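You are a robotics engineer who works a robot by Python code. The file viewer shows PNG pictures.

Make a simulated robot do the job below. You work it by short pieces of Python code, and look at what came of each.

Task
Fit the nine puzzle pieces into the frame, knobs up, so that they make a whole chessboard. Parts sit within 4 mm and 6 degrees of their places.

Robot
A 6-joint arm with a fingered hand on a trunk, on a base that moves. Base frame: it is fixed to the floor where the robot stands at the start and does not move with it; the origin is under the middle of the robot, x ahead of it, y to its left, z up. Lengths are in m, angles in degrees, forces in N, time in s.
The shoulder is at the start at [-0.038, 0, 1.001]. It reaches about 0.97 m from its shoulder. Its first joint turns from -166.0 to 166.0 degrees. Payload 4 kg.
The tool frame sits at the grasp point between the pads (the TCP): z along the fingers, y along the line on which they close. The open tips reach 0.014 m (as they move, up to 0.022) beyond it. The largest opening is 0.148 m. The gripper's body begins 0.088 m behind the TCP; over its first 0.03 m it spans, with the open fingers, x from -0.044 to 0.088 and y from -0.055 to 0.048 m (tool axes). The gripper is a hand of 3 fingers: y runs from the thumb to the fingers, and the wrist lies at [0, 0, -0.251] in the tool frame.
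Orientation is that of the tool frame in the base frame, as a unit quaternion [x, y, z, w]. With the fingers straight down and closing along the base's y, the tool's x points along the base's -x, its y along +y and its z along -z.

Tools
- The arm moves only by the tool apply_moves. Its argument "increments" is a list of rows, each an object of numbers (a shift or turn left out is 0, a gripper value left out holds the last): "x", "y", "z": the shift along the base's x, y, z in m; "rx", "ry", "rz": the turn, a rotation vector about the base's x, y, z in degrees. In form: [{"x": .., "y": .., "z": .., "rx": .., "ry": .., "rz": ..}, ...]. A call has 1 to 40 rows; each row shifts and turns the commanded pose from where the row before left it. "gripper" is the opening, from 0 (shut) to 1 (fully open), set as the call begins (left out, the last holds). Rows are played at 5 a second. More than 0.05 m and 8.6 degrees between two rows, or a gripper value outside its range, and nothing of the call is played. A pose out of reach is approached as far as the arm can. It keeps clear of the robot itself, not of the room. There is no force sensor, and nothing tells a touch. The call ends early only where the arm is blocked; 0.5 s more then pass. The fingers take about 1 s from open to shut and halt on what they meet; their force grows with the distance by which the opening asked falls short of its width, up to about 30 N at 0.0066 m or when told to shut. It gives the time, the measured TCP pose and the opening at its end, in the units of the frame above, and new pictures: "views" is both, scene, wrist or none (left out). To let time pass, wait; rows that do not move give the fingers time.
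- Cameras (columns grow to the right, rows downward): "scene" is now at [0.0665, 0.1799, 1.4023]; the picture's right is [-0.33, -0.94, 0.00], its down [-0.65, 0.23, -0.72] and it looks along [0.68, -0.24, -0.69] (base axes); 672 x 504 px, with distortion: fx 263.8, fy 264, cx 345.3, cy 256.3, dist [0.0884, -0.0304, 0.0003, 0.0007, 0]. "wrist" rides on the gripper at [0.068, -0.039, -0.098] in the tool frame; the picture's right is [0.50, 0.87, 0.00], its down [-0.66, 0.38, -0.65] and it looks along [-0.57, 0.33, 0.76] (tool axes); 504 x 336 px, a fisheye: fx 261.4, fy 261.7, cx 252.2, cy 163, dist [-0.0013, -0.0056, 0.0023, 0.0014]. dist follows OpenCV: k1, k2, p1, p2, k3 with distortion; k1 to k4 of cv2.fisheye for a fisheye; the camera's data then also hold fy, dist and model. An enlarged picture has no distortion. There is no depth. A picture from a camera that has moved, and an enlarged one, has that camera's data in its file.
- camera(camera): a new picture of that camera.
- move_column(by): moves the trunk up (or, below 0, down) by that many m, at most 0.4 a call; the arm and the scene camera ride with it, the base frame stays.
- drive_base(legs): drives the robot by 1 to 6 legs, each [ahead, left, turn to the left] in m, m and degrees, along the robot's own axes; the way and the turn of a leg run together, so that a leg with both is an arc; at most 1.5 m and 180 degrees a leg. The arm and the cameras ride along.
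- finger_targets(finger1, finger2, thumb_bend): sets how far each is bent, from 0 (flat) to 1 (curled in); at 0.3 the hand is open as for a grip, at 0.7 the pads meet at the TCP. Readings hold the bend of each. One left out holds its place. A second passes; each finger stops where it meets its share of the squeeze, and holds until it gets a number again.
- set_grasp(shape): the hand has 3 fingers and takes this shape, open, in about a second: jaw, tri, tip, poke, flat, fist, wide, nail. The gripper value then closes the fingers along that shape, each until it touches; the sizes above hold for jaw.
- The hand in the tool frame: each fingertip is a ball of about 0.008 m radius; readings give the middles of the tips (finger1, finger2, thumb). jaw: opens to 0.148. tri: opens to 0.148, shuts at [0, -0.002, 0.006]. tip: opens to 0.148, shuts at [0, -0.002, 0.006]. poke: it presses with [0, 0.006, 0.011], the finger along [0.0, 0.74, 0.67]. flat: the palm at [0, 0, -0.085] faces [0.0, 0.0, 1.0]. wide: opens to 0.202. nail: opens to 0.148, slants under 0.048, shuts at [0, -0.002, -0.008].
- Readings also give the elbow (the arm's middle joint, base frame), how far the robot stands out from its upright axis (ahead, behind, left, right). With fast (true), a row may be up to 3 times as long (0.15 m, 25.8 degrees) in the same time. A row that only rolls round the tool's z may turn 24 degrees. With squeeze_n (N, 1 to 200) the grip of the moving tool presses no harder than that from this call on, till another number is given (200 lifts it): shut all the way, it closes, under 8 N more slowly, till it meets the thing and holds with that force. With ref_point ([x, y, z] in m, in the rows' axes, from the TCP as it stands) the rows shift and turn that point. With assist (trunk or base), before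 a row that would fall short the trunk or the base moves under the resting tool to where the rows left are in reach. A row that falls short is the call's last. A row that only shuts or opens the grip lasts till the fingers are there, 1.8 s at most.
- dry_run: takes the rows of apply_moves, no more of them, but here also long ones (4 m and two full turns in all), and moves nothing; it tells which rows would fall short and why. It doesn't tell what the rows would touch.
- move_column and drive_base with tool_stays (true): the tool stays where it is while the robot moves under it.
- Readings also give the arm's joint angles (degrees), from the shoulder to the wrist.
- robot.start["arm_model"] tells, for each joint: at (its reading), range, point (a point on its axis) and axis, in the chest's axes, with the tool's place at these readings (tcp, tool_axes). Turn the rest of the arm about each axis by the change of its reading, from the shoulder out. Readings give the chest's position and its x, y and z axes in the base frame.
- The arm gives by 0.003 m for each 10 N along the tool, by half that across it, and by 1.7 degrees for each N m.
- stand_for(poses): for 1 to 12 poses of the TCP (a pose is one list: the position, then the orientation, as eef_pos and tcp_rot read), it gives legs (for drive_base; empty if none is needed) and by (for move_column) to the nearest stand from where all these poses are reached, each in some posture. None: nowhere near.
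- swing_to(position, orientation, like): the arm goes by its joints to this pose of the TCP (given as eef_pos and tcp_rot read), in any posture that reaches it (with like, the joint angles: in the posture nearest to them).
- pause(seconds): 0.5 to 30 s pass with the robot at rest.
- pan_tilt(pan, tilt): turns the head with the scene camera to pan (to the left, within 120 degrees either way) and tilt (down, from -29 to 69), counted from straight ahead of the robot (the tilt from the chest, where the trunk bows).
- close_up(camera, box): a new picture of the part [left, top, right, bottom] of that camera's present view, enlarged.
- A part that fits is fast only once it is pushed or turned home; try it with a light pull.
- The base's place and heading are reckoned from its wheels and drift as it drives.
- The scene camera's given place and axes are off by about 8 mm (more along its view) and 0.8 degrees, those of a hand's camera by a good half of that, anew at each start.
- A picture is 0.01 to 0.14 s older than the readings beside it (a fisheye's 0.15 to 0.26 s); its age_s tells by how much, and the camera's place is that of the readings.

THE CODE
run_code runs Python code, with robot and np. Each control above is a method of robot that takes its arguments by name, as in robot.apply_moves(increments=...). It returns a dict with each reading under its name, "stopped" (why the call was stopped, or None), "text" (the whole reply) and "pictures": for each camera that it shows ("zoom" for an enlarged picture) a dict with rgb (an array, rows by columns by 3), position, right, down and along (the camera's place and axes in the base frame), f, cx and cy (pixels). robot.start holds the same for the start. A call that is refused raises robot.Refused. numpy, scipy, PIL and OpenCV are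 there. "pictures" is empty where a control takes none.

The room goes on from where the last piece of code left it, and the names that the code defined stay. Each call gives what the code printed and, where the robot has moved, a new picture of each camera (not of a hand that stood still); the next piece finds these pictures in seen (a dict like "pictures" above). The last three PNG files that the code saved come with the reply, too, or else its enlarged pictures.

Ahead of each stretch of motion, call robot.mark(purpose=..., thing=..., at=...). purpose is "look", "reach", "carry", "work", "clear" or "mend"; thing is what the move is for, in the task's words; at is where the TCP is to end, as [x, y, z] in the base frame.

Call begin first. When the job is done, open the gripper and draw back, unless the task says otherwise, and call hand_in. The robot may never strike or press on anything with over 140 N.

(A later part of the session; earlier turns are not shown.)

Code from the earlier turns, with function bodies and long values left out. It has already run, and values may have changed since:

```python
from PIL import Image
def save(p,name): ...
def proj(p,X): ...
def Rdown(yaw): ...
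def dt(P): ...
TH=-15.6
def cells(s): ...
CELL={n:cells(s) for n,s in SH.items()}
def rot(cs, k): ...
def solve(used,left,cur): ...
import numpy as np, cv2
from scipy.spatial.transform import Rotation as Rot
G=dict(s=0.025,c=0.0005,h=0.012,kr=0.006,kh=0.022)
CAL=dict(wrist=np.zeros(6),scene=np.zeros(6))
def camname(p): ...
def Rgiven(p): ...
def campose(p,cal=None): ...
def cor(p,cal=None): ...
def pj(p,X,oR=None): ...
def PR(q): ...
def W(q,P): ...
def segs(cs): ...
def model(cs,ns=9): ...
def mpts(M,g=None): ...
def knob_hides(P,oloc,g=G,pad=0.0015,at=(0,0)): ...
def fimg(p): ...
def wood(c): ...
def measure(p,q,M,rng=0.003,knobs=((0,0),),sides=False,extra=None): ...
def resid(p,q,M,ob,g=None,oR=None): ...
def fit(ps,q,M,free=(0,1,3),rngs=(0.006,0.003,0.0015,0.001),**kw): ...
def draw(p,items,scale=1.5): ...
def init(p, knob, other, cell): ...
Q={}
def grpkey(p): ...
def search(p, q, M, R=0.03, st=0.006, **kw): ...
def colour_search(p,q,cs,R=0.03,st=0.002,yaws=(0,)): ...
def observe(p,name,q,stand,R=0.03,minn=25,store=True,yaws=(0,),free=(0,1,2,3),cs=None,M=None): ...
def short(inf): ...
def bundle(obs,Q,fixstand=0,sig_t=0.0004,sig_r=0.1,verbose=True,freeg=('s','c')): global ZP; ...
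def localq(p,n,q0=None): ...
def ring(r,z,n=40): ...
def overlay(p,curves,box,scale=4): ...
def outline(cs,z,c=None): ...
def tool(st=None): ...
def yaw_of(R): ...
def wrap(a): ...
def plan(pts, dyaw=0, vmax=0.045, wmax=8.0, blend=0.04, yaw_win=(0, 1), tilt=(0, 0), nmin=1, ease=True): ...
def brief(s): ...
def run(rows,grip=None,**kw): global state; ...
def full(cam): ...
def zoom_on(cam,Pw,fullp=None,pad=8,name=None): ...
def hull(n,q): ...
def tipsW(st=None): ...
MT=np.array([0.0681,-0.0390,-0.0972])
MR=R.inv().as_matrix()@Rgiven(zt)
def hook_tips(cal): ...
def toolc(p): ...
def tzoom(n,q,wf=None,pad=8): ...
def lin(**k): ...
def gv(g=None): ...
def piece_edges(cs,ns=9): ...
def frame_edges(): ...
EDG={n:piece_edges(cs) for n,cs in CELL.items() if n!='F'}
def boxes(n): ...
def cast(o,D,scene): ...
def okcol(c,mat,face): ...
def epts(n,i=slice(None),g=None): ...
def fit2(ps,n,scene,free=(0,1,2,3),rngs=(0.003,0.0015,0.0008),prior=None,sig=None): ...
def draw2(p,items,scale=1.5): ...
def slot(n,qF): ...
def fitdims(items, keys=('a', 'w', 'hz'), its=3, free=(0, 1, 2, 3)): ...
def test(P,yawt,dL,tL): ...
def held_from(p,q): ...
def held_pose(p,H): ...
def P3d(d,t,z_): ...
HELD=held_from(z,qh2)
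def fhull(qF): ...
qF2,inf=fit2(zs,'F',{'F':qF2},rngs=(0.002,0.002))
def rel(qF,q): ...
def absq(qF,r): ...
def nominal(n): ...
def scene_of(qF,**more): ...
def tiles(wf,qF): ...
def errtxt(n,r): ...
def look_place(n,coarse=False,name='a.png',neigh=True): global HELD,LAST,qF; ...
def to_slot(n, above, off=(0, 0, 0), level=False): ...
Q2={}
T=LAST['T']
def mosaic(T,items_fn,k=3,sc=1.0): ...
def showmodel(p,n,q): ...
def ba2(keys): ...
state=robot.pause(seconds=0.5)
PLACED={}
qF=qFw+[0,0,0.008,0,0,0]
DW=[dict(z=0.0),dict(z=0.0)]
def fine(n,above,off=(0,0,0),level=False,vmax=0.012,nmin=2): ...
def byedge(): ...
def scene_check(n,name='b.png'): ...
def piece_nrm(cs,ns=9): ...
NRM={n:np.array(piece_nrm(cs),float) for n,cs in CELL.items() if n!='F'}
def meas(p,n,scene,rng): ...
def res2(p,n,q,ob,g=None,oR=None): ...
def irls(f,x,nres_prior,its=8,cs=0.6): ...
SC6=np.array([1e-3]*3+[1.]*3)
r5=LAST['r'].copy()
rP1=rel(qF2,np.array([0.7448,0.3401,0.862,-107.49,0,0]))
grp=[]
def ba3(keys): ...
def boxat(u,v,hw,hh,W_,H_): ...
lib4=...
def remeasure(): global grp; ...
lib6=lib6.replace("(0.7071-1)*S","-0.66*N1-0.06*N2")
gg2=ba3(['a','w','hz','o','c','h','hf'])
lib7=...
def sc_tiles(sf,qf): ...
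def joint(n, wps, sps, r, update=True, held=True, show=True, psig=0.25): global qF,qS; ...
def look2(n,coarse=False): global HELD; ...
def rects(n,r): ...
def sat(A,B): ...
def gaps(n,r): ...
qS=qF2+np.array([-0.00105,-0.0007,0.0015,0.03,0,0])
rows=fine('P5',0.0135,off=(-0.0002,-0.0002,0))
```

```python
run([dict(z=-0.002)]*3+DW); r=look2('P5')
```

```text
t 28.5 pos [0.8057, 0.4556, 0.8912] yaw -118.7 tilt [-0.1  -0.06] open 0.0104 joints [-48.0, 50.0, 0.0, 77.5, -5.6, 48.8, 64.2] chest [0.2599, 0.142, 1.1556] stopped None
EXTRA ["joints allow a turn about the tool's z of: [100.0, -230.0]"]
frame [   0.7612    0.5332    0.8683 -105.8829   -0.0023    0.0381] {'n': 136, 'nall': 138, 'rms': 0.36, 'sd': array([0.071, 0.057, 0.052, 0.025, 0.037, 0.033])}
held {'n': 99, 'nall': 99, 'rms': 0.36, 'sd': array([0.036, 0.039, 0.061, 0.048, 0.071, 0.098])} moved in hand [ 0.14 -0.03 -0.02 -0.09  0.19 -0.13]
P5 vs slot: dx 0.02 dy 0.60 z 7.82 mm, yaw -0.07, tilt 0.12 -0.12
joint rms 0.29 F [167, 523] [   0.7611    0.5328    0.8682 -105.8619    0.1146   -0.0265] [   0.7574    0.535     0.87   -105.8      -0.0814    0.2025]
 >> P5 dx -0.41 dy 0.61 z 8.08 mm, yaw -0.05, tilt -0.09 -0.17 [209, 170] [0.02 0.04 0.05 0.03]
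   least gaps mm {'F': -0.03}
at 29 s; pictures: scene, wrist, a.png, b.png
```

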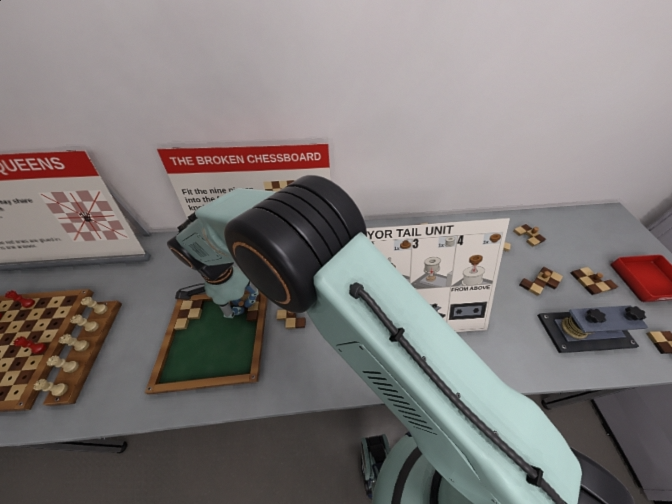

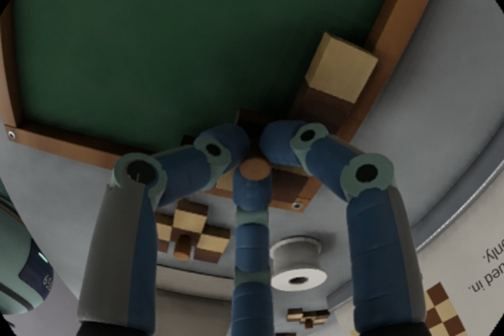

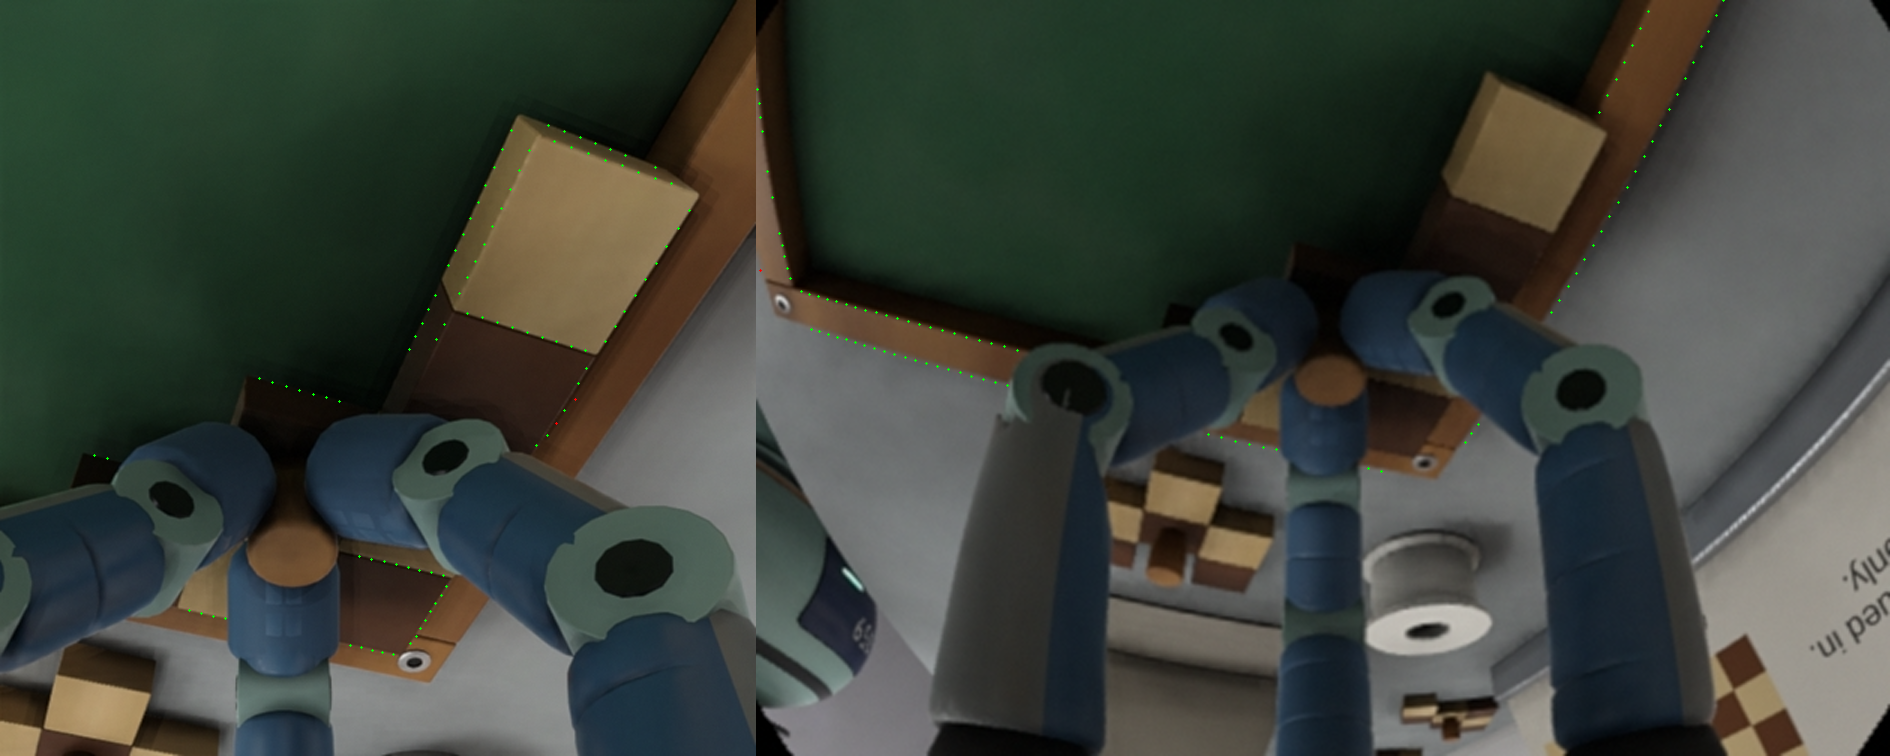

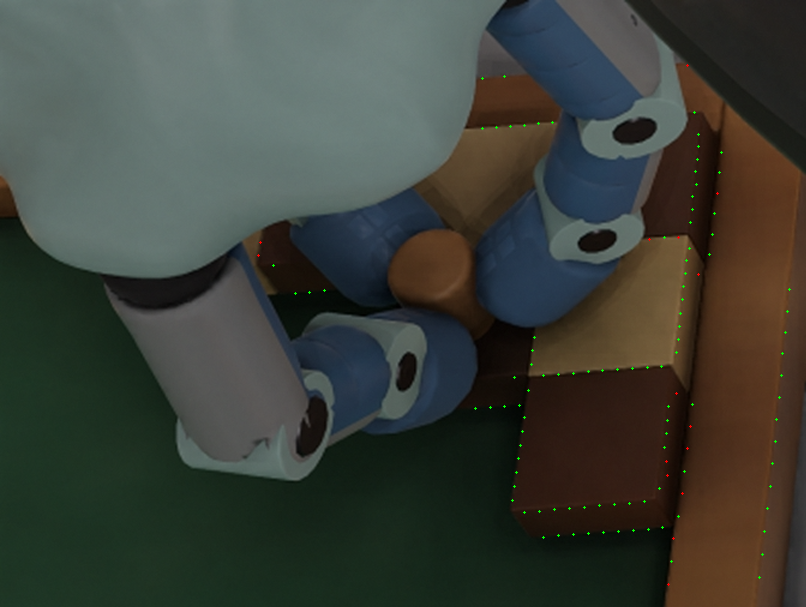

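```python
lib4=lib4.replace("    ok&=(np.minimum(dep[-0.4],dep[0.4])>dist-tol)\n","    ok&=(np.minimum(dep[-0.4],dep[0.4])>dist-tol)\n    la,lb=labs[-0.4],labs[0.4]; woods=np.isin(la[:,1],(1,2,3))&np.isin(lb[:,1],(1,2,3))\n    ok&=~(woods&((la[:,0]!=lb[:,0])|((la[:,1]==3)!=(lb[:,1]==3)))&((np.abs(dep[-0.4]-dep[0.4])<0.006)|(la[:,2]!=2)|(lb[:,2]!=2)))\n")
open('lib4.py','w').write(lib4); exec(lib4); exec(lib6)
r,L=joint('P5',LAST['T']+[LAST['zp']],LAST['sps'],LAST['r']); LAST['r']=r; LAST['q']=absq(qF,r)
run(fine('P5',0.0003,off=(0.0005,0.0004,0),vmax=0.003)+DW); r=look2('P5')
```

```text
joint rms 0.29 F [166, 495] [   0.7611    0.5329    0.8682 -105.8543    0.0995   -0.0322] [   0.7575    0.5351    0.8698 -105.7959   -0.1003    0.1803]
 >> P5 dx -0.36 dy 0.62 z 8.05 mm, yaw -0.05, tilt -0.10 -0.14 [206, 170] [0.03 0.04 0.05 0.03]
shift mm [-0.43 -0.74 -7.75] turn 0.05 [0. 0.]
t 29.8 pos [0.8043, 0.4539, 0.8849] yaw -118.7 tilt [-0.1  -0.06] open 0.0104 joints [-48.0, 50.6, 0.0, 77.9, -5.7, 48.0, 64.3] chest [0.26, 0.142, 1.1556] stopped None
EXTRA ["joints allow a turn about the tool's z of: [100.0, -230.0]"]
frame [   0.7608    0.5344    0.8683 -105.7725    0.0601   -0.0364] {'n': 120, 'nall': 120, 'rms': 0.29, 'sd': array([0.095, 0.063, 0.077, 0.033, 0.036, 0.038])}
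held {'n': 38, 'nall': 39, 'rms': 0.2, 'sd': array([0.115, 0.104, 0.118, 0.145, 0.138, 0.23 ])} moved in hand [-0.11  0.12 -0.24 -0.17  0.75 -0.23]
P5 vs slot: dx 1.26 dy 0.19 z -0.11 mm, yaw -0.30, tilt -0.36 -0.87
joint rms 0.27 F [153, 487] [   0.761     0.5339    0.8679 -105.8176    0.0563    0.0054] [   0.7577    0.5353    0.8693 -105.8011   -0.0136    0.15  ]
 >> P5 dx 0.79 dy 0.08 z 0.42 mm, yaw -0.16, tilt -0.58 -0.87 [89, 92] [0.04 0.06 0.08 0.06]
   least gaps mm {'F': -0.45}
at 30 s; pictures: scene, wrist, a.png, b.png
```

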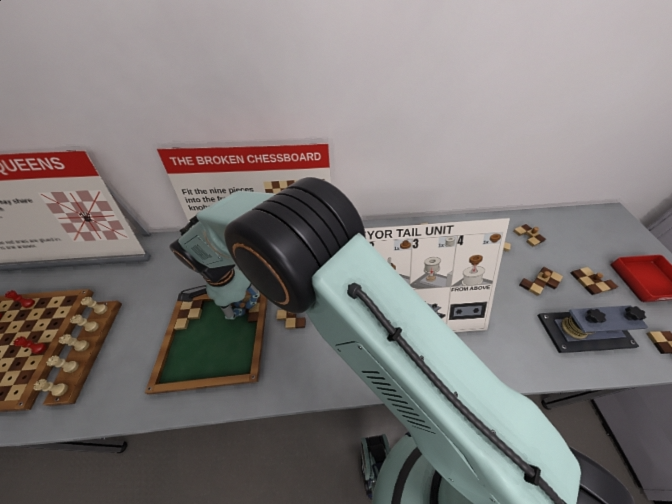

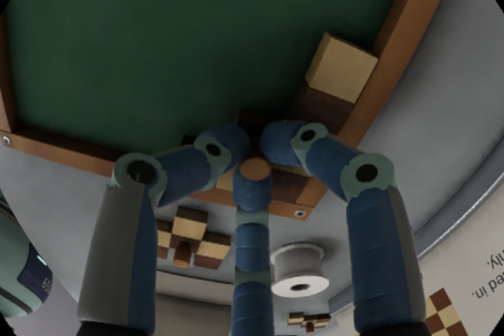

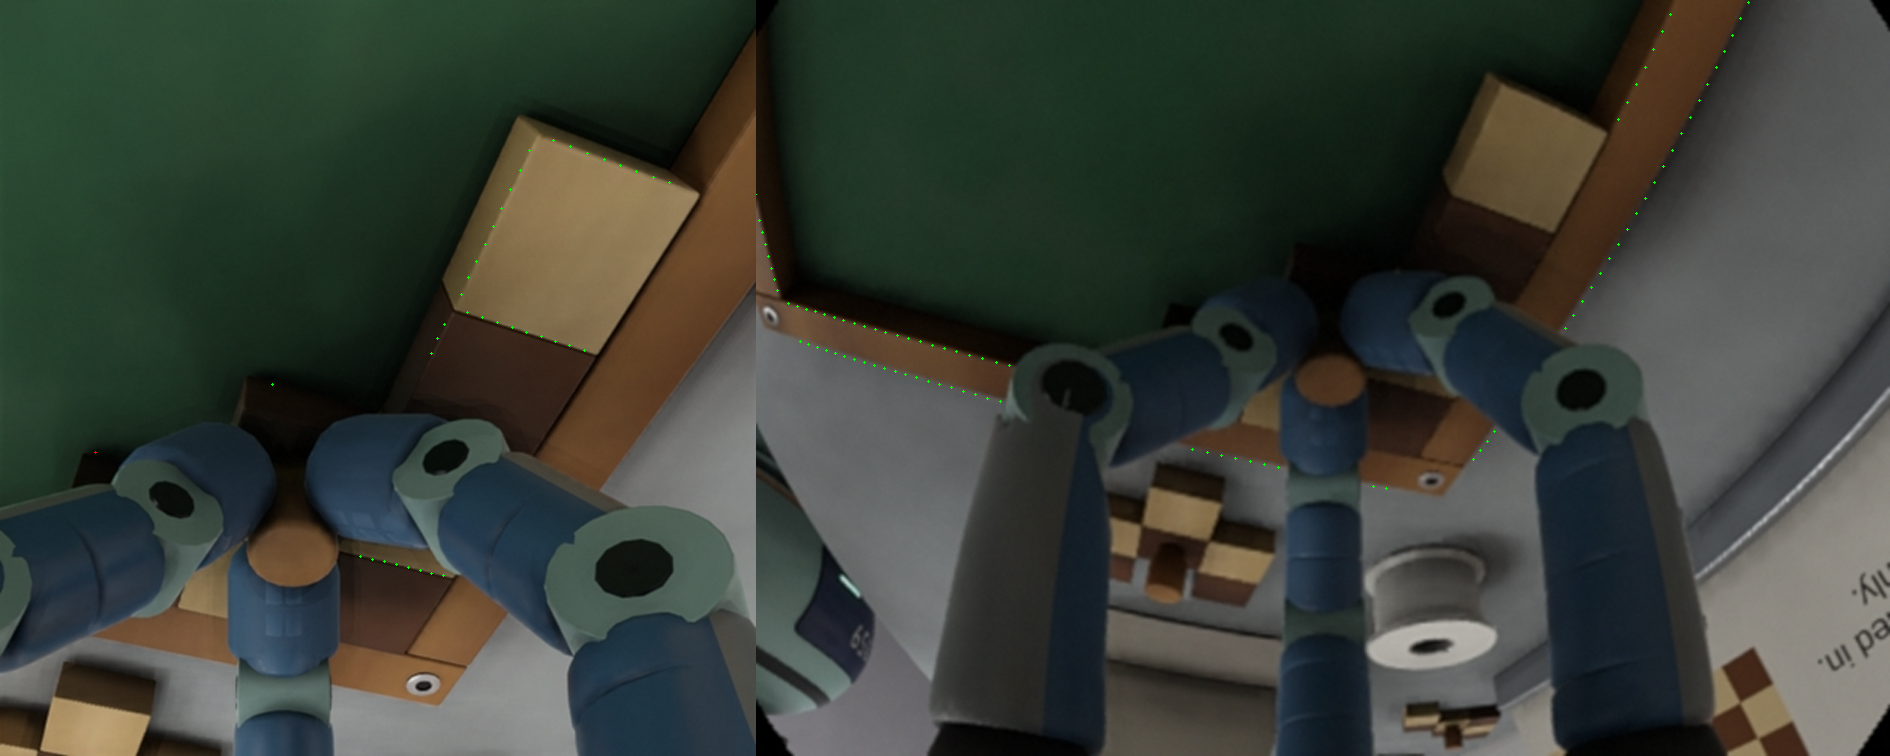

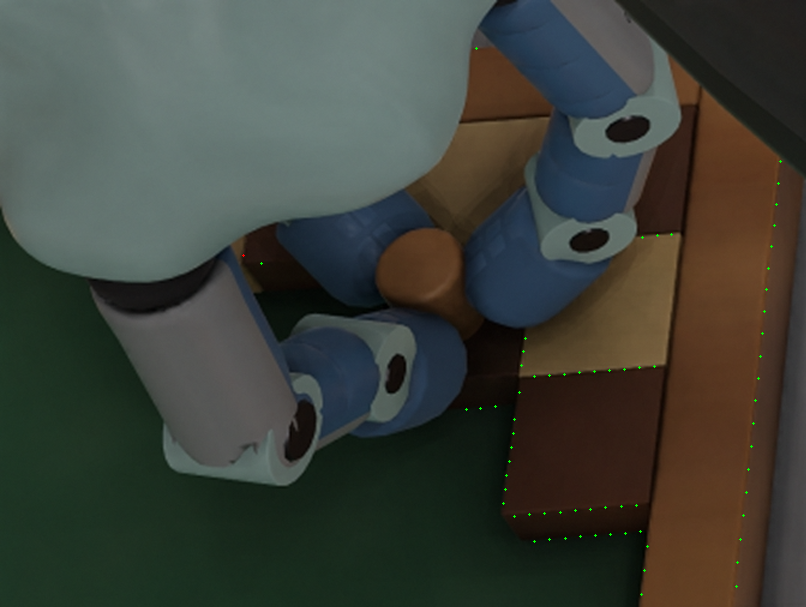

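```python
lib4=lib4.replace("[-a,-a,lo,a,a,-h,4]","[-a,-a,lo,a,a,-G['hf'],4]"); open('lib4.py','w').write(lib4); exec(lib4); exec(lib6)
MASK=np.zeros((336,504),np.uint8)
for poly in ([(236,122),(215,127),(196,140),(186,147),(160,155),(135,152),(117,162),(110,185),(97,250),(80,322),(80,336),(152,336),(152,270),(158,208),(200,190),(215,185),(222,173),(240,163),(250,140),(247,128)],
 [(262,130),(275,120),(300,121),(322,122),(330,136),(356,153),(380,153),(397,168),(396,186),(408,220),(428,325),(428,336),(358,336),(350,250),(346,200),(312,175),(300,166),(272,162),(262,150)],
 [(240,135),(270,135),(274,200),(270,336),(234,336),(234,200)]): cv2.fillPoly(MASK,[np.array(poly)],1)
MASK=cv2.dilate(MASK,np.ones((5,5),np.uint8))
WF0={k:v for k,v in LAST['wf'].items() if k in('f','fy','cx','cy','dist','model')}
def fakecam(pt,yaw):
    Rt=Rdown(yaw).as_matrix(); Rc=Rt@MR; p=dict(WF0); p.update(position=pt+Rt@(MT+MR@CAL['wrist'][:3]),right=Rc[:,0],down=Rc[:,1],along=Rc[:,2]); return p
def quality(n,psi,placed):
    sc={'F':qF,**{m:slot(m,qF) for m in placed}}; q=slot(n,qF)+[0,0,0.0135,0,0,0]; sc[n]=q
    p=fakecam(q[:3]+[0,0,0.0165],psi+TH); o=p['position']; H={0:np.diag(1/np.array([9,9,9,9,.12,.12])**2),1:np.diag(1/np.array([9,9,.5,9,1,1.])**2)}; cnt=[0,0]
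    for m in sc:
        P=W(sc[m],epts(m)); u=proj(p,P); ok=(u[:,0]>10)&(u[:,0]<494)&(u[:,1]>0)&(u[:,1]<335); ok[ok]&=MASK[u[ok,1].astype(int),u[ok,0].astype(int)]==0
        ty=NRM[m][:,6]
        if m!=n and m!='F': ok&=(ty==3)
        if m=='F': ok&=(ty!=1)&(ty!=0)
        I=np.where(ok)[0]
        if len(I)==0: continue
        D=P[I]-o; dist=np.linalg.norm(D,axis=1); dep,_=cast(o,D/dist[:,None],sc); v=dep>dist-0.001; I=I[v]; D=D[v]; dist=dist[v]
        nn=np.cross(EDG[m][1][I]@PR(sc[m]).T,D); nn/=np.linalg.norm(nn,axis=1)[:,None]; rr=(P[I]-q[:3])*1e3; cr=np.cross(rr,nn)*np.pi/180
        J=np.c_[nn,cr[:,2],cr[:,0],cr[:,1]]/(dist[:,None]/0.125*0.3); H[int(m==n)]+=J.T@J; cnt[int(m==n)]+=len(I)
    C=np.linalg.inv(H[0])+np.linalg.inv(H[1]); return np.sqrt(C[0,0]+C[1,1]+C[3,3]*0.6),cnt
ORDER=['P5','P6','P8','P3','P7','P2','P4','P1','P9']
for i,n in enumerate(ORDER):
    turn=wrap(slot(n,qF)[3]-Q[n][3])
    print(n,'turn %.0f'%turn,' '.join('%d:%.2f'%(psi,quality(n,psi,ORDER[:i])[0]) for psi in range(-210,150,30)))
```

```text
P5 turn -100 -210:0.18 -180:0.20 -150:0.33 -120:0.40 -90:0.48 -60:0.33 -30:0.36 0:0.32 30:0.27 60:0.19 90:0.13 120:0.15
P6 turn 137 -210:0.15 -180:0.13 -150:0.14 -120:0.17 -90:0.20 -60:0.26 -30:0.24 0:0.22 30:0.19 60:0.17 90:0.13 120:0.13
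P8 turn -88 -210:0.16 -180:0.14 -150:0.17 -120:0.17 -90:0.18 -60:0.22 -30:0.28 0:0.27 30:0.22 60:0.22 90:0.19 120:0.18
P3 turn 121 -210:0.17 -180:0.16 -150:0.20 -120:0.23 -90:0.20 -60:0.23 -30:0.23 0:0.20 30:0.17 60:0.16 90:0.14 120:0.17
P7 turn -11 -210:0.16 -180:0.13 -150:0.15 -120:0.16 -90:0.14 -60:0.16 -30:0.17 0:0.15 30:0.17 60:0.18 90:0.15 120:0.17
P2 turn 174 -210:0.18 -180:0.20 -150:0.21 -120:0.20 -90:0.17 -60:0.19 -30:0.17 0:0.14 30:0.18 60:0.16 90:0.15 120:0.17
P4 turn 157 -210:0.19 -180:0.20 -150:0.29 -120:0.33 -90:0.24 -60:0.19 -30:0.20 0:0.18 30:0.22 60:0.24 90:0.23 120:0.23
P1 turn -178 -210:0.18 -180:0.14 -150:0.15 -120:0.15 -90:0.13 -60:0.18 -30:0.15 0:0.15 30:0.19 60:0.18 90:0.16 120:0.16
P9 turn 158 -210:0.16 -180:0.13 -150:0.15 -120:0.14 -90:0.13 -60:0.13 -30:0.16 0:0.13 30:0.17 60:0.16 90:0.15 120:0.15
at 30 s; pictures: none, as the robot has not moved
```

```python
lib8=r'''
def quad(a,b,c,d,n=22):
    u,v=np.meshgrid(np.linspace(0,1,n),np.linspace(0,1,n)); u=u.ravel()[:,None]; v=v.ravel()[:,None]
    a,b,c,d=[P3d(*x) for x in(a,b,c,d)]; return (a*(1-u)+b*u)*(1-v)+(d*(1-u)+c*u)*v
OBST=dict(card=np.vstack([quad((0.165,0.005,0.85),(0.165,0.445,0.85),(0.30,0.44,1.122),(0.30,0.005,1.122)),quad((0.385,0.005,0.85),(0.385,0.445,0.85),(0.30,0.44,1.122),(0.30,0.005,1.122))]),
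 sign=np.vstack([quad((0.47,0.39,0.85),(0.47,0.87,0.85),(0.56,0.87,1.17),(0.56,0.39,1.17)),quad((0.47,0.37,0.875),(0.47,0.87,0.875),(0.5,0.87,0.875),(0.5,0.37,0.875),8)]),
 wall=quad((0.595,-0.7,0.85),(0.595,1,0.85),(0.595,1,1.6),(0.595,-0.7,1.6),80),
 conveyor=quad((0.11,-0.19,0.935),(0.11,-0.345,0.935),(0.19,-0.345,0.935),(0.19,-0.19,0.935),8),
 tray=quad((0.22,-0.44,0.885),(0.22,-0.57,0.885),(0.35,-0.57,0.885),(0.35,-0.44,0.885),8),
 spool=quad((0.32,0.50,0.89),(0.32,0.55,0.89),(0.37,0.55,0.89),(0.37,0.50,0.89),4))
def segd(P,a,b):
    v=b-a; t=np.clip((P-a)@v/max(v@v,1e-9),0,1); return np.linalg.norm(P-a-t[:,None]*v,axis=1).min()
def clearance(rows,held=None):
    p,R=tool(); yaw=yaw_of(R); ch=np.array(state['chest position']); sh=ch+0.03*np.array(state['chest axes'][0]); out={}; reach=0; rel_=[]
    if held: hp=Rdown(yaw).inv().apply(hull(held,held_pose(full('wrist'),HELD))-p)
    for r in rows:
        for k in range(2):
            p=p+np.array([r.get('x',0),r.get('y',0),r.get('z',0)])/2; yaw+=r.get('rz',0)/2; Rt=Rdown(yaw); w=p+[0,0,0.251]
            v=w-sh; L=np.linalg.norm(v); reach=max(reach,L); a=np.arccos(np.clip((L*L+0.3763**2-0.3476**2)/(2*L*0.3763),-1,1))+np.arcsin(v[2]/L); h=v[:2]/np.linalg.norm(v[:2])
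            el=sh+0.3763*np.r_[h*np.cos(a),np.sin(a)]; rel_.append(yaw-np.degrees(np.arctan2(h[1],h[0])))
            caps=dict(tips=(p+[0,0,0.012],p+[0,0,0.02],0.035),hand=(p+[0,0,0.06],p+[0,0,0.12],0.06),wrist=(p+[0,0,0.15],w,0.055),cam=(p+Rt.apply([0.068,-0.039,-0.105]),p+Rt.apply([0.07,-0.04,-0.125]),0.027),fore=(w,el+[0,0,0.02],0.065),upper=(sh,el,0.08))
            for on,P in OBST.items():
                ds={cn:segd(P,a_,b_)-rr for cn,(a_,b_,rr) in caps.items()}
                if held: H=p+Rt.apply(hp)-[0,0,0.008]; ds['piece']=np.linalg.norm(P[:,None]-H[None,::2],axis=2).min()-0.008
                cn=min(ds,key=ds.get)
                if on not in out or ds[cn]<out[on][0]: out[on]=(round(float(ds[cn]),3),cn)
    print('rows',len(rows),'clear',{k:v for k,v in out.items() if v[0]<0.08},'reach %.3f'%reach,'yaw_rel %.0f..%.0f'%(min(rel_),max(rel_)))
    return min(v[0] for v in out.values())
def dry(rows):
    t=robot.dry_run(increments=rows[:40])['text']; ok=t.startswith('every row'); 
    if not ok: print(t)
    return ok
'''
open('lib8.py','w').write(lib8); exec(lib8)
PLACED['P5']=nominal('P5')+np.array([0.0005,0.0002,0,0,0,0])
for n in Q:
    if Q2.get(n) is None: Q2[n]=Q[n]+np.array([-0.001,-0.001,0,0,0,0])
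PSI=-118.7-TH   # unwrapped heading of the hand in table axes
def psi_now(): 
    global PSI
    PSI=PSI+wrap(yaw_of(tool()[1])-TH-PSI); return PSI
p0,_=tool(); d0,t0=dt(p0); hv=Q2['P6'][:3].copy(); hv[2]=0.861+0.075; d1,t1=dt(hv)
rows=plan([p0,p0+[0,0,0.10],P3d(0.33,0.56,1.19),P3d(0.37,0.2,1.19),P3d(0.32,-0.11,1.19),hv+[0,0,0.1],hv],dyaw=-62-psi_now(),yaw_win=(0.1,0.85),blend=0.07,vmax=0.049)
clearance(rows); print(dry(rows))
```

```text
rows 28 clear {'card': (0.054, 'tips'), 'conveyor': (0.063, 'hand'), 'spool': (0.073, 'hand')} reach 0.643 yaw_rel -150..-19
True
at 30 s; pictures: scene, wrist
```

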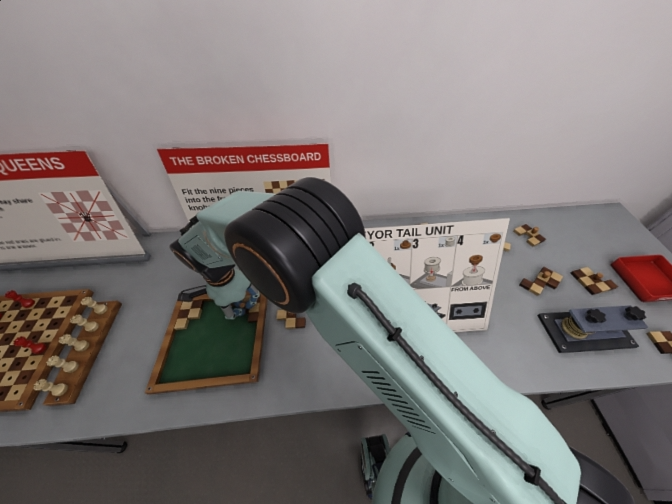

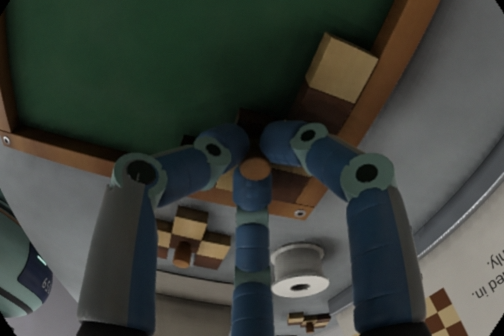

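```python
def release(n):
    robot.mark(purpose='clear',thing='puzzle piece',at=[float(x) for x in tool()[0]])
    run([dict(z=0.0)],grip=0.21)
    r=LAST['r'].copy(); r[2]=0; r[4:]=0; PLACED[n]=r
    wf=full('wrist'); T=tiles(wf,qF); sps=sc_tiles(full('scene'),qS)
    joint(None,T,sps,None,psig=0.4); print('   gaps',gaps(n,PLACED[n]))
def look_pick(n,R=0.012):
    wf=full('wrist'); z=tzoom(n,Q2[n],wf,pad=22)
    q,sc=colour_search(z,Q2[n],CELL[n],R,st=0.001)
    q,inf=fit2(z,n,{n:q},free=(0,1,3),rngs=(0.004,0.003)); q,inf=fit2(z,n,{n:q},rngs=(0.002,0.001))
    pc,Rt=toolc(z); print(n,'at',q,'was',Q2[n],round(float(sc),2),short(inf),'tool',pc)
    Image.fromarray(draw2(z,[(n,q,inf['obs'][0])],1.2)).save('a.png'); Q2[n]=q; return q,pc,Rt
release('P5')
robot.mark(purpose='reach',thing='puzzle piece (zigzag)',at=[float(x) for x in Q2['P6'][:3]+[0,0,0.017]])
run(rows+DW)
q,pc,Rt=look_pick('P6')
sps=sc_tiles(full('scene'),qS); joint(None,[],sps,None); save(sps[3],'b.png')
```

```text
t 30.8 pos [0.8042, 0.454, 0.8851] yaw -118.7 tilt [-0.1  -0.06] open 0.0316 joints [-48.0, 50.6, 0.0, 77.9, -5.7, 48.0, 64.3] chest [0.2599, 0.142, 1.1556] stopped None
EXTRA ["joints allow a turn about the tool's z of: [100.0, -230.0]"]
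joint rms 0.3 F [165, 510] [   0.761     0.5338    0.8679 -105.8619    0.1261    0.114 ] [   0.7576    0.5352    0.8695 -105.8038   -0.0355    0.1427]
    P5 dx 0.57 dy -0.01 z 0.00 mm, yaw 0.0 [80, 63] [0.03 0.03 0.02]
   gaps {'F': 0.01}
t 37.0 pos [0.603, -0.3865, 0.9376] yaw -77.7 tilt [-0.48 -0.05] open 0.0316 joints [42.9, 45.4, 0.0, 77.8, 4.4, 53.0, -73.9] chest [0.2599, 0.142, 1.1556] stopped None
EXTRA ["joints allow a turn about the tool's z of: [240.0, -90.0]"]
P6 at [  0.6011  -0.3837   0.8627 -62.6499   0.       0.    ] was [  0.6028  -0.3858   0.8602 -62.7789   0.       0.    ] 0.95 {'n': 135, 'nall': 135, 'rms': 0.44, 'sd': array([0.032, 0.031, 0.094, 0.032])} tool [ 0.6021 -0.3848  0.9373]
joint rms 0.22 F [0, 601] [   0.761     0.5338    0.8679 -105.8619    0.        0.    ] [   0.7575    0.535     0.8698 -105.8097   -0.0869    0.1593]
    P5 dx 0.58 dy -0.16 z 0.00 mm, yaw -0.0 [0, 161] [0.03 0.03 0.03]
at 37 s; pictures: scene, wrist, a.png, b.png
```

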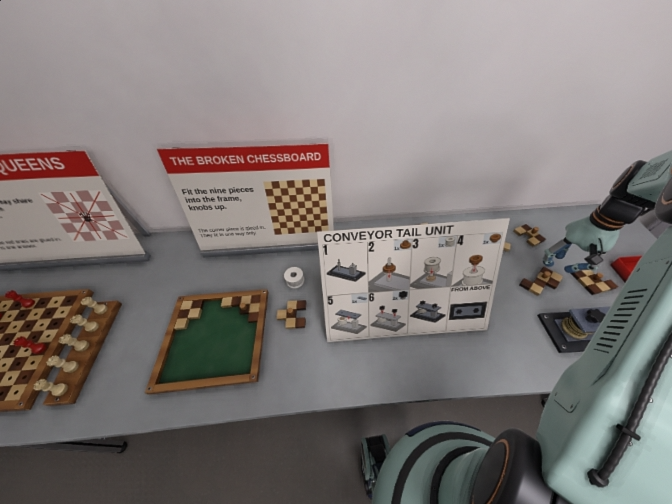

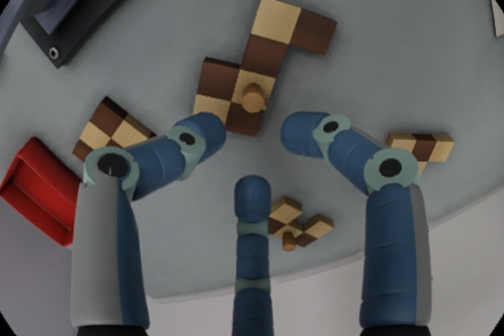

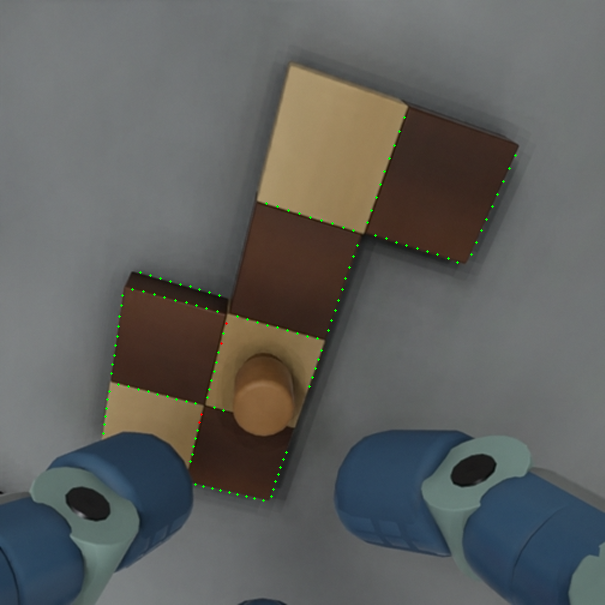

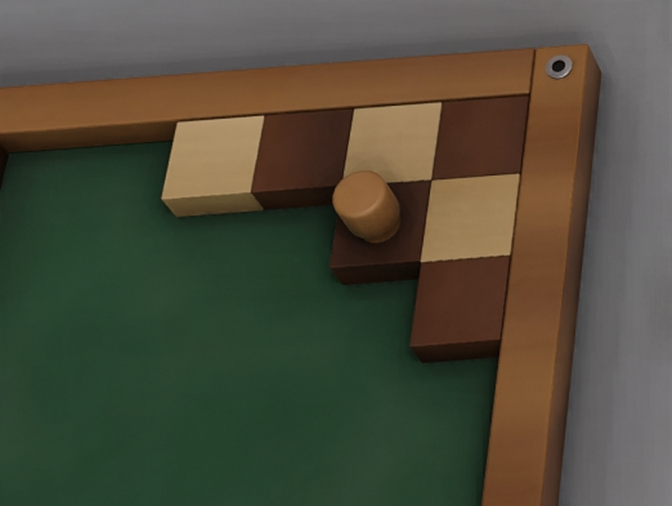

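```python
GRASP=MT+MR@(CAL['wrist'][:3]+Rot.from_rotvec(CAL['wrist'][3:]).apply(HELD[0])); print(GRASP)
GRASP=np.array([GRASP[0]*0.7,GRASP[1]*0.7,0.018])
def grab(n,q,pc,Rt):
    global HELD
    d=q[:3]-(pc+Rt@GRASP); print('down by',d)
    run(plan([np.zeros(3),[d[0],d[1],d[2]+0.025],d],vmax=0.02,blend=0.015)+DW[:1])
    run([dict(z=0.0)],grip=0.0,squeeze_n=15); print(state['fingertips'])
    wf=full('wrist'); z=tzoom(n,q,wf); pc,Rt=toolc(z); q0=q.copy(); q0[:2]=(pc+Rt@GRASP)[:2]
    q2,inf=fit2(z,n,{n:q0},free=(0,1,2,3),rngs=(0.003,0.002),sig=(2,2,1,5,1,1)); q2,inf=fit2(z,n,{n:q2},free=range(6),rngs=(0.0015,0.001),sig=(2,2,1,5,0.5,0.5))
    print('held',q2,short(inf),'in tool',Rt.T@(q2[:3]-pc)); HELD=held_from(z,q2)
    Image.fromarray(draw2(z,[(n,q2,inf['obs'][0])],1.2)).save('a.png'); return q2
def carry_rows(n,way,turn_hint,above=0.03,off=(0,0),win=(0.12,0.85)):
    wf=full('wrist'); qh=held_pose(wf,HELD); pc,Rt=toolc(wf); r=nominal(n); r[:2]+=off; r[2]=above; sl=absq(np.r_[qF[:4],0,0],r)
    dy=turn_hint+wrap(sl[3]-qh[3]-turn_hint); tg=sl[:3]-Rot.from_euler('z',dy,degrees=True).apply(qh[:3]-pc); print('turn',dy,'psi at end',psi_now()+dy)
    rows=plan([pc,pc+[0,0,0.11]]+[P3d(*w) for w in way]+[tg+[0,0,0.11],tg],dyaw=dy,yaw_win=win,blend=0.07,vmax=0.049)
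    return rows,tg
qh=grab('P6',q,pc,Rt)
rows,tg=carry_rows('P6',[(0.33,-0.13,1.205),(0.37,0.2,1.205),(0.32,0.60,1.205)],137)
clearance(rows,'P6'); print(dry(rows))
```

```text
[-0.0016  0.0028  0.0163]
down by [-0.0031  0.0018 -0.0566]
t 38.4 pos [0.5993, -0.3823, 0.877] yaw -77.7 tilt [-0.32 -0.03] open 0.0316 joints [42.8, 50.4, 0.0, 78.9, 4.8, 46.8, -74.3] chest [0.2599, 0.1421, 1.1556] stopped None
EXTRA ["joints allow a turn about the tool's z of: [240.0, -90.0]"]
t 40.0 pos [0.5992, -0.3823, 0.877] yaw -77.7 tilt [-0.41  0.04] open 0.0109 joints [42.8, 50.4, 0.0, 78.9, 4.8, 46.8, -74.3] chest [0.2599, 0.142, 1.1555] stopped None
EXTRA ["joints allow a turn about the tool's z of: [240.0, -90.0]"]
[[0.0121, 0.0069, 0.0051], [-0.0114, 0.0069, 0.0054], [0.0001, -0.0112, 0.0046]]
held [  0.601   -0.3837   0.8621 -61.8181  -0.0706  -1.8296] {'n': 90, 'nall': 98, 'rms': 0.38, 'sd': array([0.03 , 0.027, 0.062, 0.046, 0.083, 0.136])} in tool [-0.0014  0.0026  0.0153]
turn 135.9562263191795 psi at end 73.89700332843707
rows 31 clear {'card': (0.051, 'piece'), 'conveyor': (0.043, 'hand')} reach 0.674 yaw_rel -20..26
True
at 40 s; pictures: scene, wrist, a.png
```

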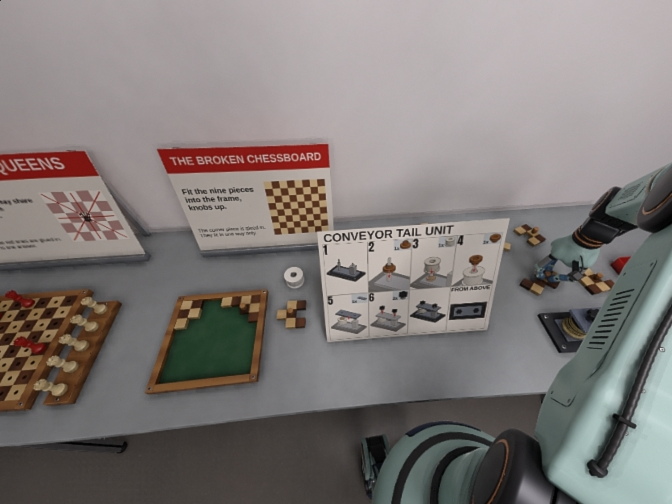

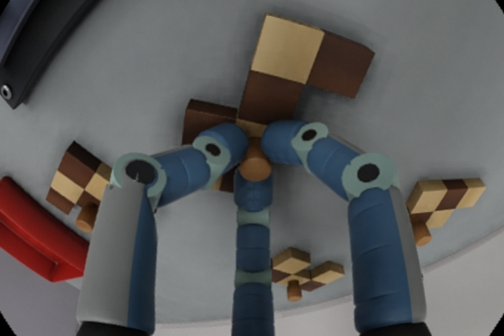

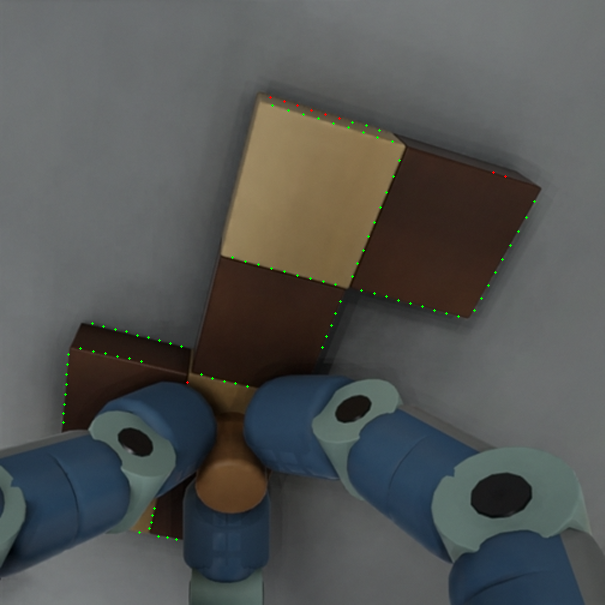

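```python
def cmd_off():
    t=robot.dry_run(increments=[dict(z=0.0)])['text']; import ast
    A=np.array(ast.literal_eval(t.split('(base frame):')[1].strip().split('\n')[0])); return ((A-tipsW()).mean(0)*1e3).round(1)
print('cmd - measured',cmd_off())
robot.mark(purpose='carry',thing='puzzle piece (zigzag)',at=[float(x) for x in tg-[0,0,0.03]])
run(rows+DW)
print('cmd - measured',cmd_off())
r=look2('P6',coarse=True)
```

```text
cmd - measured [ 0.7 -2.1  2. ]
t 46.7 pos [0.8307, 0.5258, 0.916] yaw 57.9 tilt [0.26 0.01] open 0.0107 joints [-52.2, 57.9, 0.0, 57.4, -5.2, 61.1, -109.5] chest [0.2599, 0.142, 1.1556] stopped None
EXTRA ["joints allow a turn about the tool's z of: [280.0, -60.0]"]
cmd - measured [-0.8 -1.1 -1.1]
frame [   0.762     0.5375    0.8678 -105.8507   -0.01     -0.1257] {'n': 345, 'nall': 352, 'rms': 0.43, 'sd': array([0.02 , 0.025, 0.024, 0.016, 0.02 , 0.016])}
held {'n': 88, 'nall': 88, 'rms': 0.29, 'sd': array([0.022, 0.021, 0.064, 0.039, 0.111, 0.089])} moved in hand [ 0.69  0.11  0.36 -1.59  0.11 -0.18]
P6 vs slot: dx 1.57 dy 2.76 z 32.90 mm, yaw -1.88, tilt -1.94 1.38
joint rms 0.29 F [399, 464] [   0.7619    0.5375    0.8678 -105.8454   -0.043    -0.1391] [   0.7576    0.5352    0.8693 -105.7952    0.0456    0.1741]
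 >> P6 dx 1.65 dy 2.86 z 32.87 mm, yaw -1.89, tilt -1.93 1.24 [204, 126] [0.03 0.02 0.05 0.02]
    P5 dx 0.79 dy 0.31 z 0.00 mm, yaw 0.1 [118, 4] [0.03 0.03 0.03]
   least gaps mm {'F': -3.09, 'P5': -1.26}
at 47 s; pictures: scene, wrist, a.png, b.png
```

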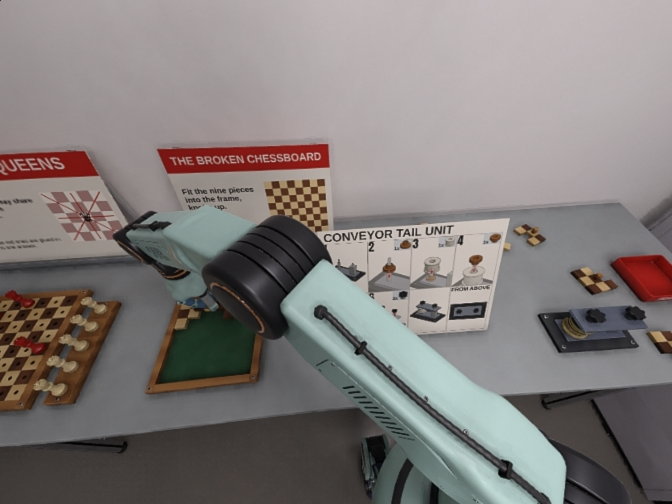

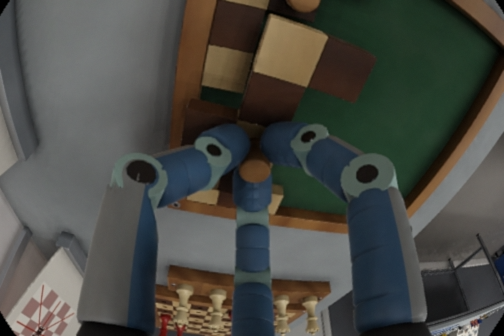

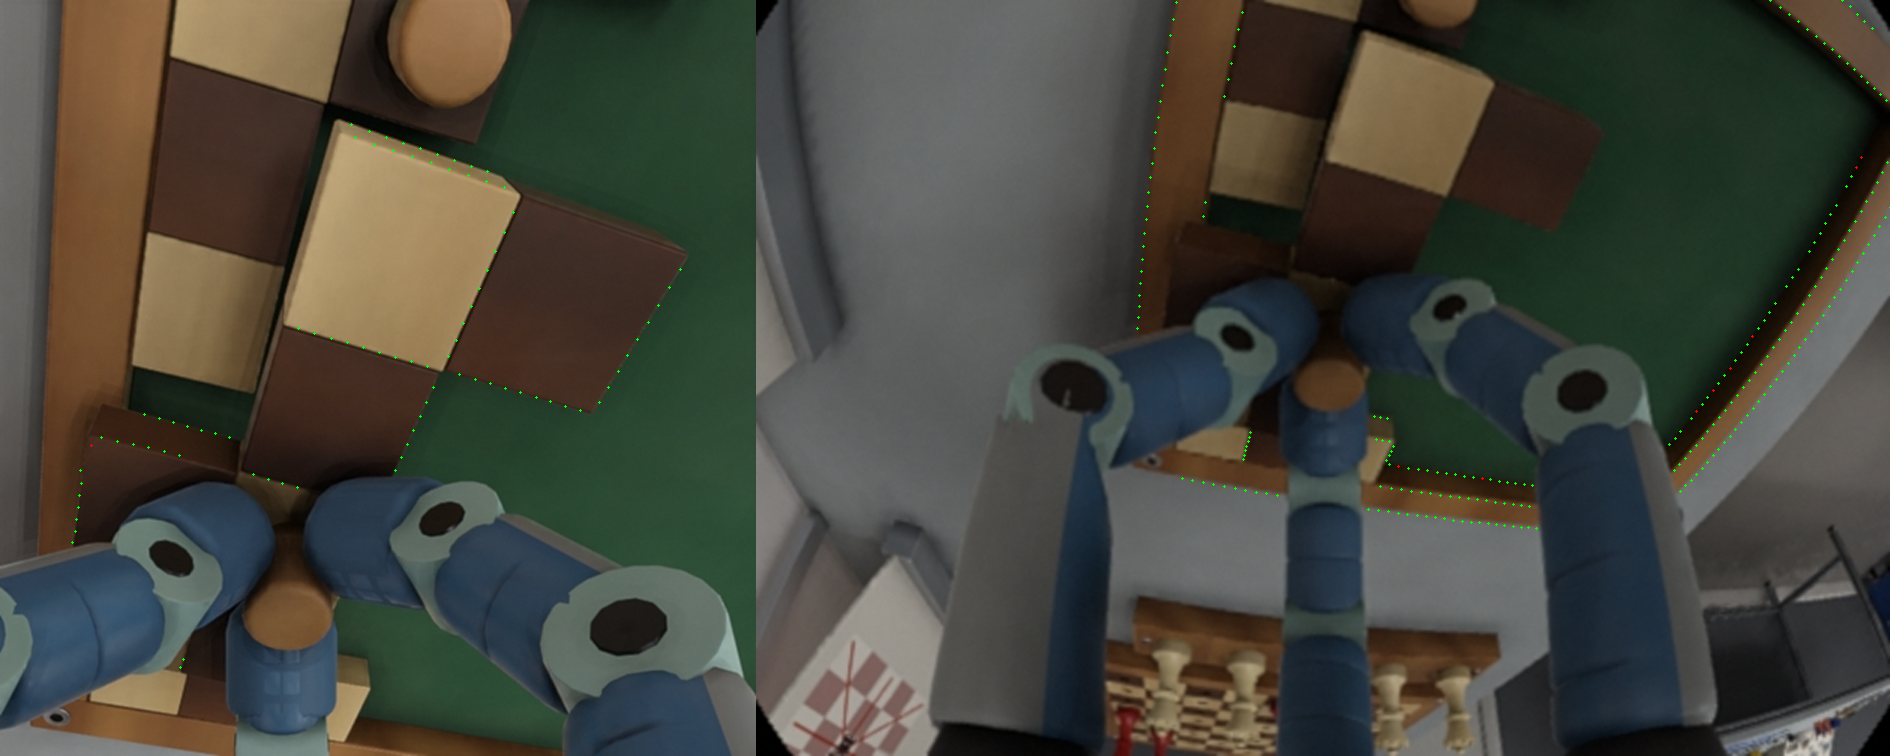

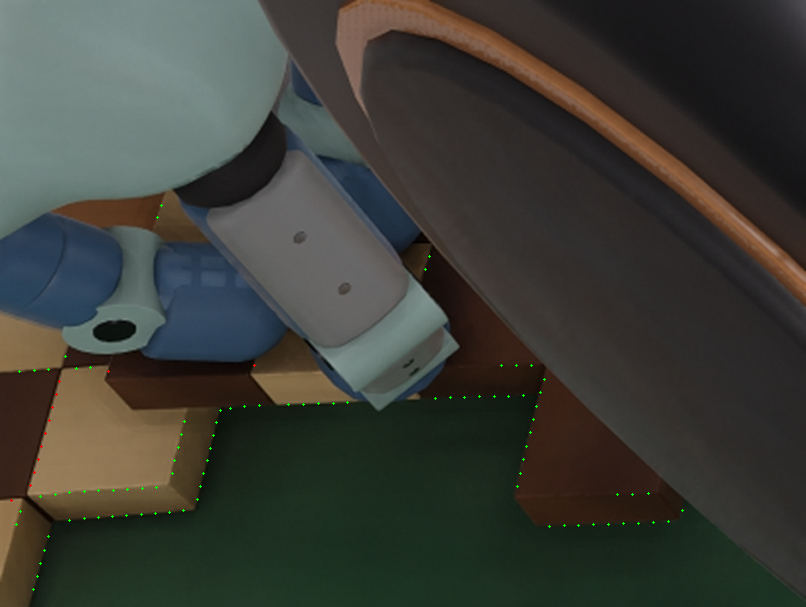

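```python
def shifted(rows,dmm):
    rows=[dict(r) for r in rows]
    for r in rows:
        for k,a in zip('xyz',dmm): r[k]=r.get(k,0)+a*1e-3/len(rows)
    return rows
LOG=[]
def step(n,above,off=(0,0,0),level=False,vmax=0.008,comp=0.0,nmin=2):
    c0=cmd_off(); rows=shifted(fine(n,above,off=off,level=level,vmax=vmax,nmin=nmin),-comp*c0); r0=LAST['r'].copy(); j0=np.array(state['joint angles'])
    cm=np.array([sum(r[k] for r in rows) for k in 'xyz'])
    run(rows+DW); c1=cmd_off(); r=look2(n); print('   cmd-meas before',c0,'after',c1,'target',np.array(off)*[1e3,1e3,1],above*1e3)
    LOG.append((n,r0,r.copy(),cm,c0,c1,j0,np.array(state['joint angles']))); return r
r=step('P6',0.0148,off=(0.0003,-0.0005,0),level=True,comp=0.7)
```

```text
shift mm [ -3.11   2.69 -17.96] turn 1.89 [-1.72 -1.52]
t 48.0 pos [0.8281, 0.5295, 0.8981] yaw 60.0 tilt [ 1.6  -1.85] open 0.0107 joints [-53.4, 59.5, 0.0, 57.3, -8.1, 59.8, -108.8] chest [0.26, 0.142, 1.1556] stopped None
EXTRA ["joints allow a turn about the tool's z of: [280.0, -60.0]"]
frame [   0.762     0.538     0.8684 -105.9868    0.1061    0.0372] {'n': 354, 'nall': 360, 'rms': 0.46, 'sd': array([0.02 , 0.028, 0.023, 0.016, 0.02 , 0.014])}
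held {'n': 92, 'nall': 96, 'rms': 0.33, 'sd': array([0.033, 0.024, 0.054, 0.049, 0.089, 0.104])} moved in hand [ 0.08  0.17 -0.22  0.07  0.12  0.11]
P6 vs slot: dx -1.14 dy -1.01 z 14.20 mm, yaw 0.40, tilt -0.09 -0.46
joint rms 0.33 F [398, 386] [   0.7619    0.538     0.8684 -105.9819    0.1143    0.0437] [   0.7575    0.5351    0.8698 -105.8099   -0.0619    0.1455]
 >> P6 dx -1.07 dy -0.72 z 14.63 mm, yaw 0.07, tilt -0.02 -0.08 [226, 53] [0.03 0.02 0.05 0.03]
    P5 dx 0.60 dy 0.42 z 0.00 mm, yaw -0.0 [124, 0] [0.03 0.03 0.03]
   least gaps mm {'F': -0.47, 'P5': 1.7}
   cmd-meas before [-0.8 -1.1 -1.1] after [-0.6 -1.6 -0.5] target [ 0.3 -0.5  0. ] 14.8
at 48 s; pictures: scene, wrist, a.png, b.png
```

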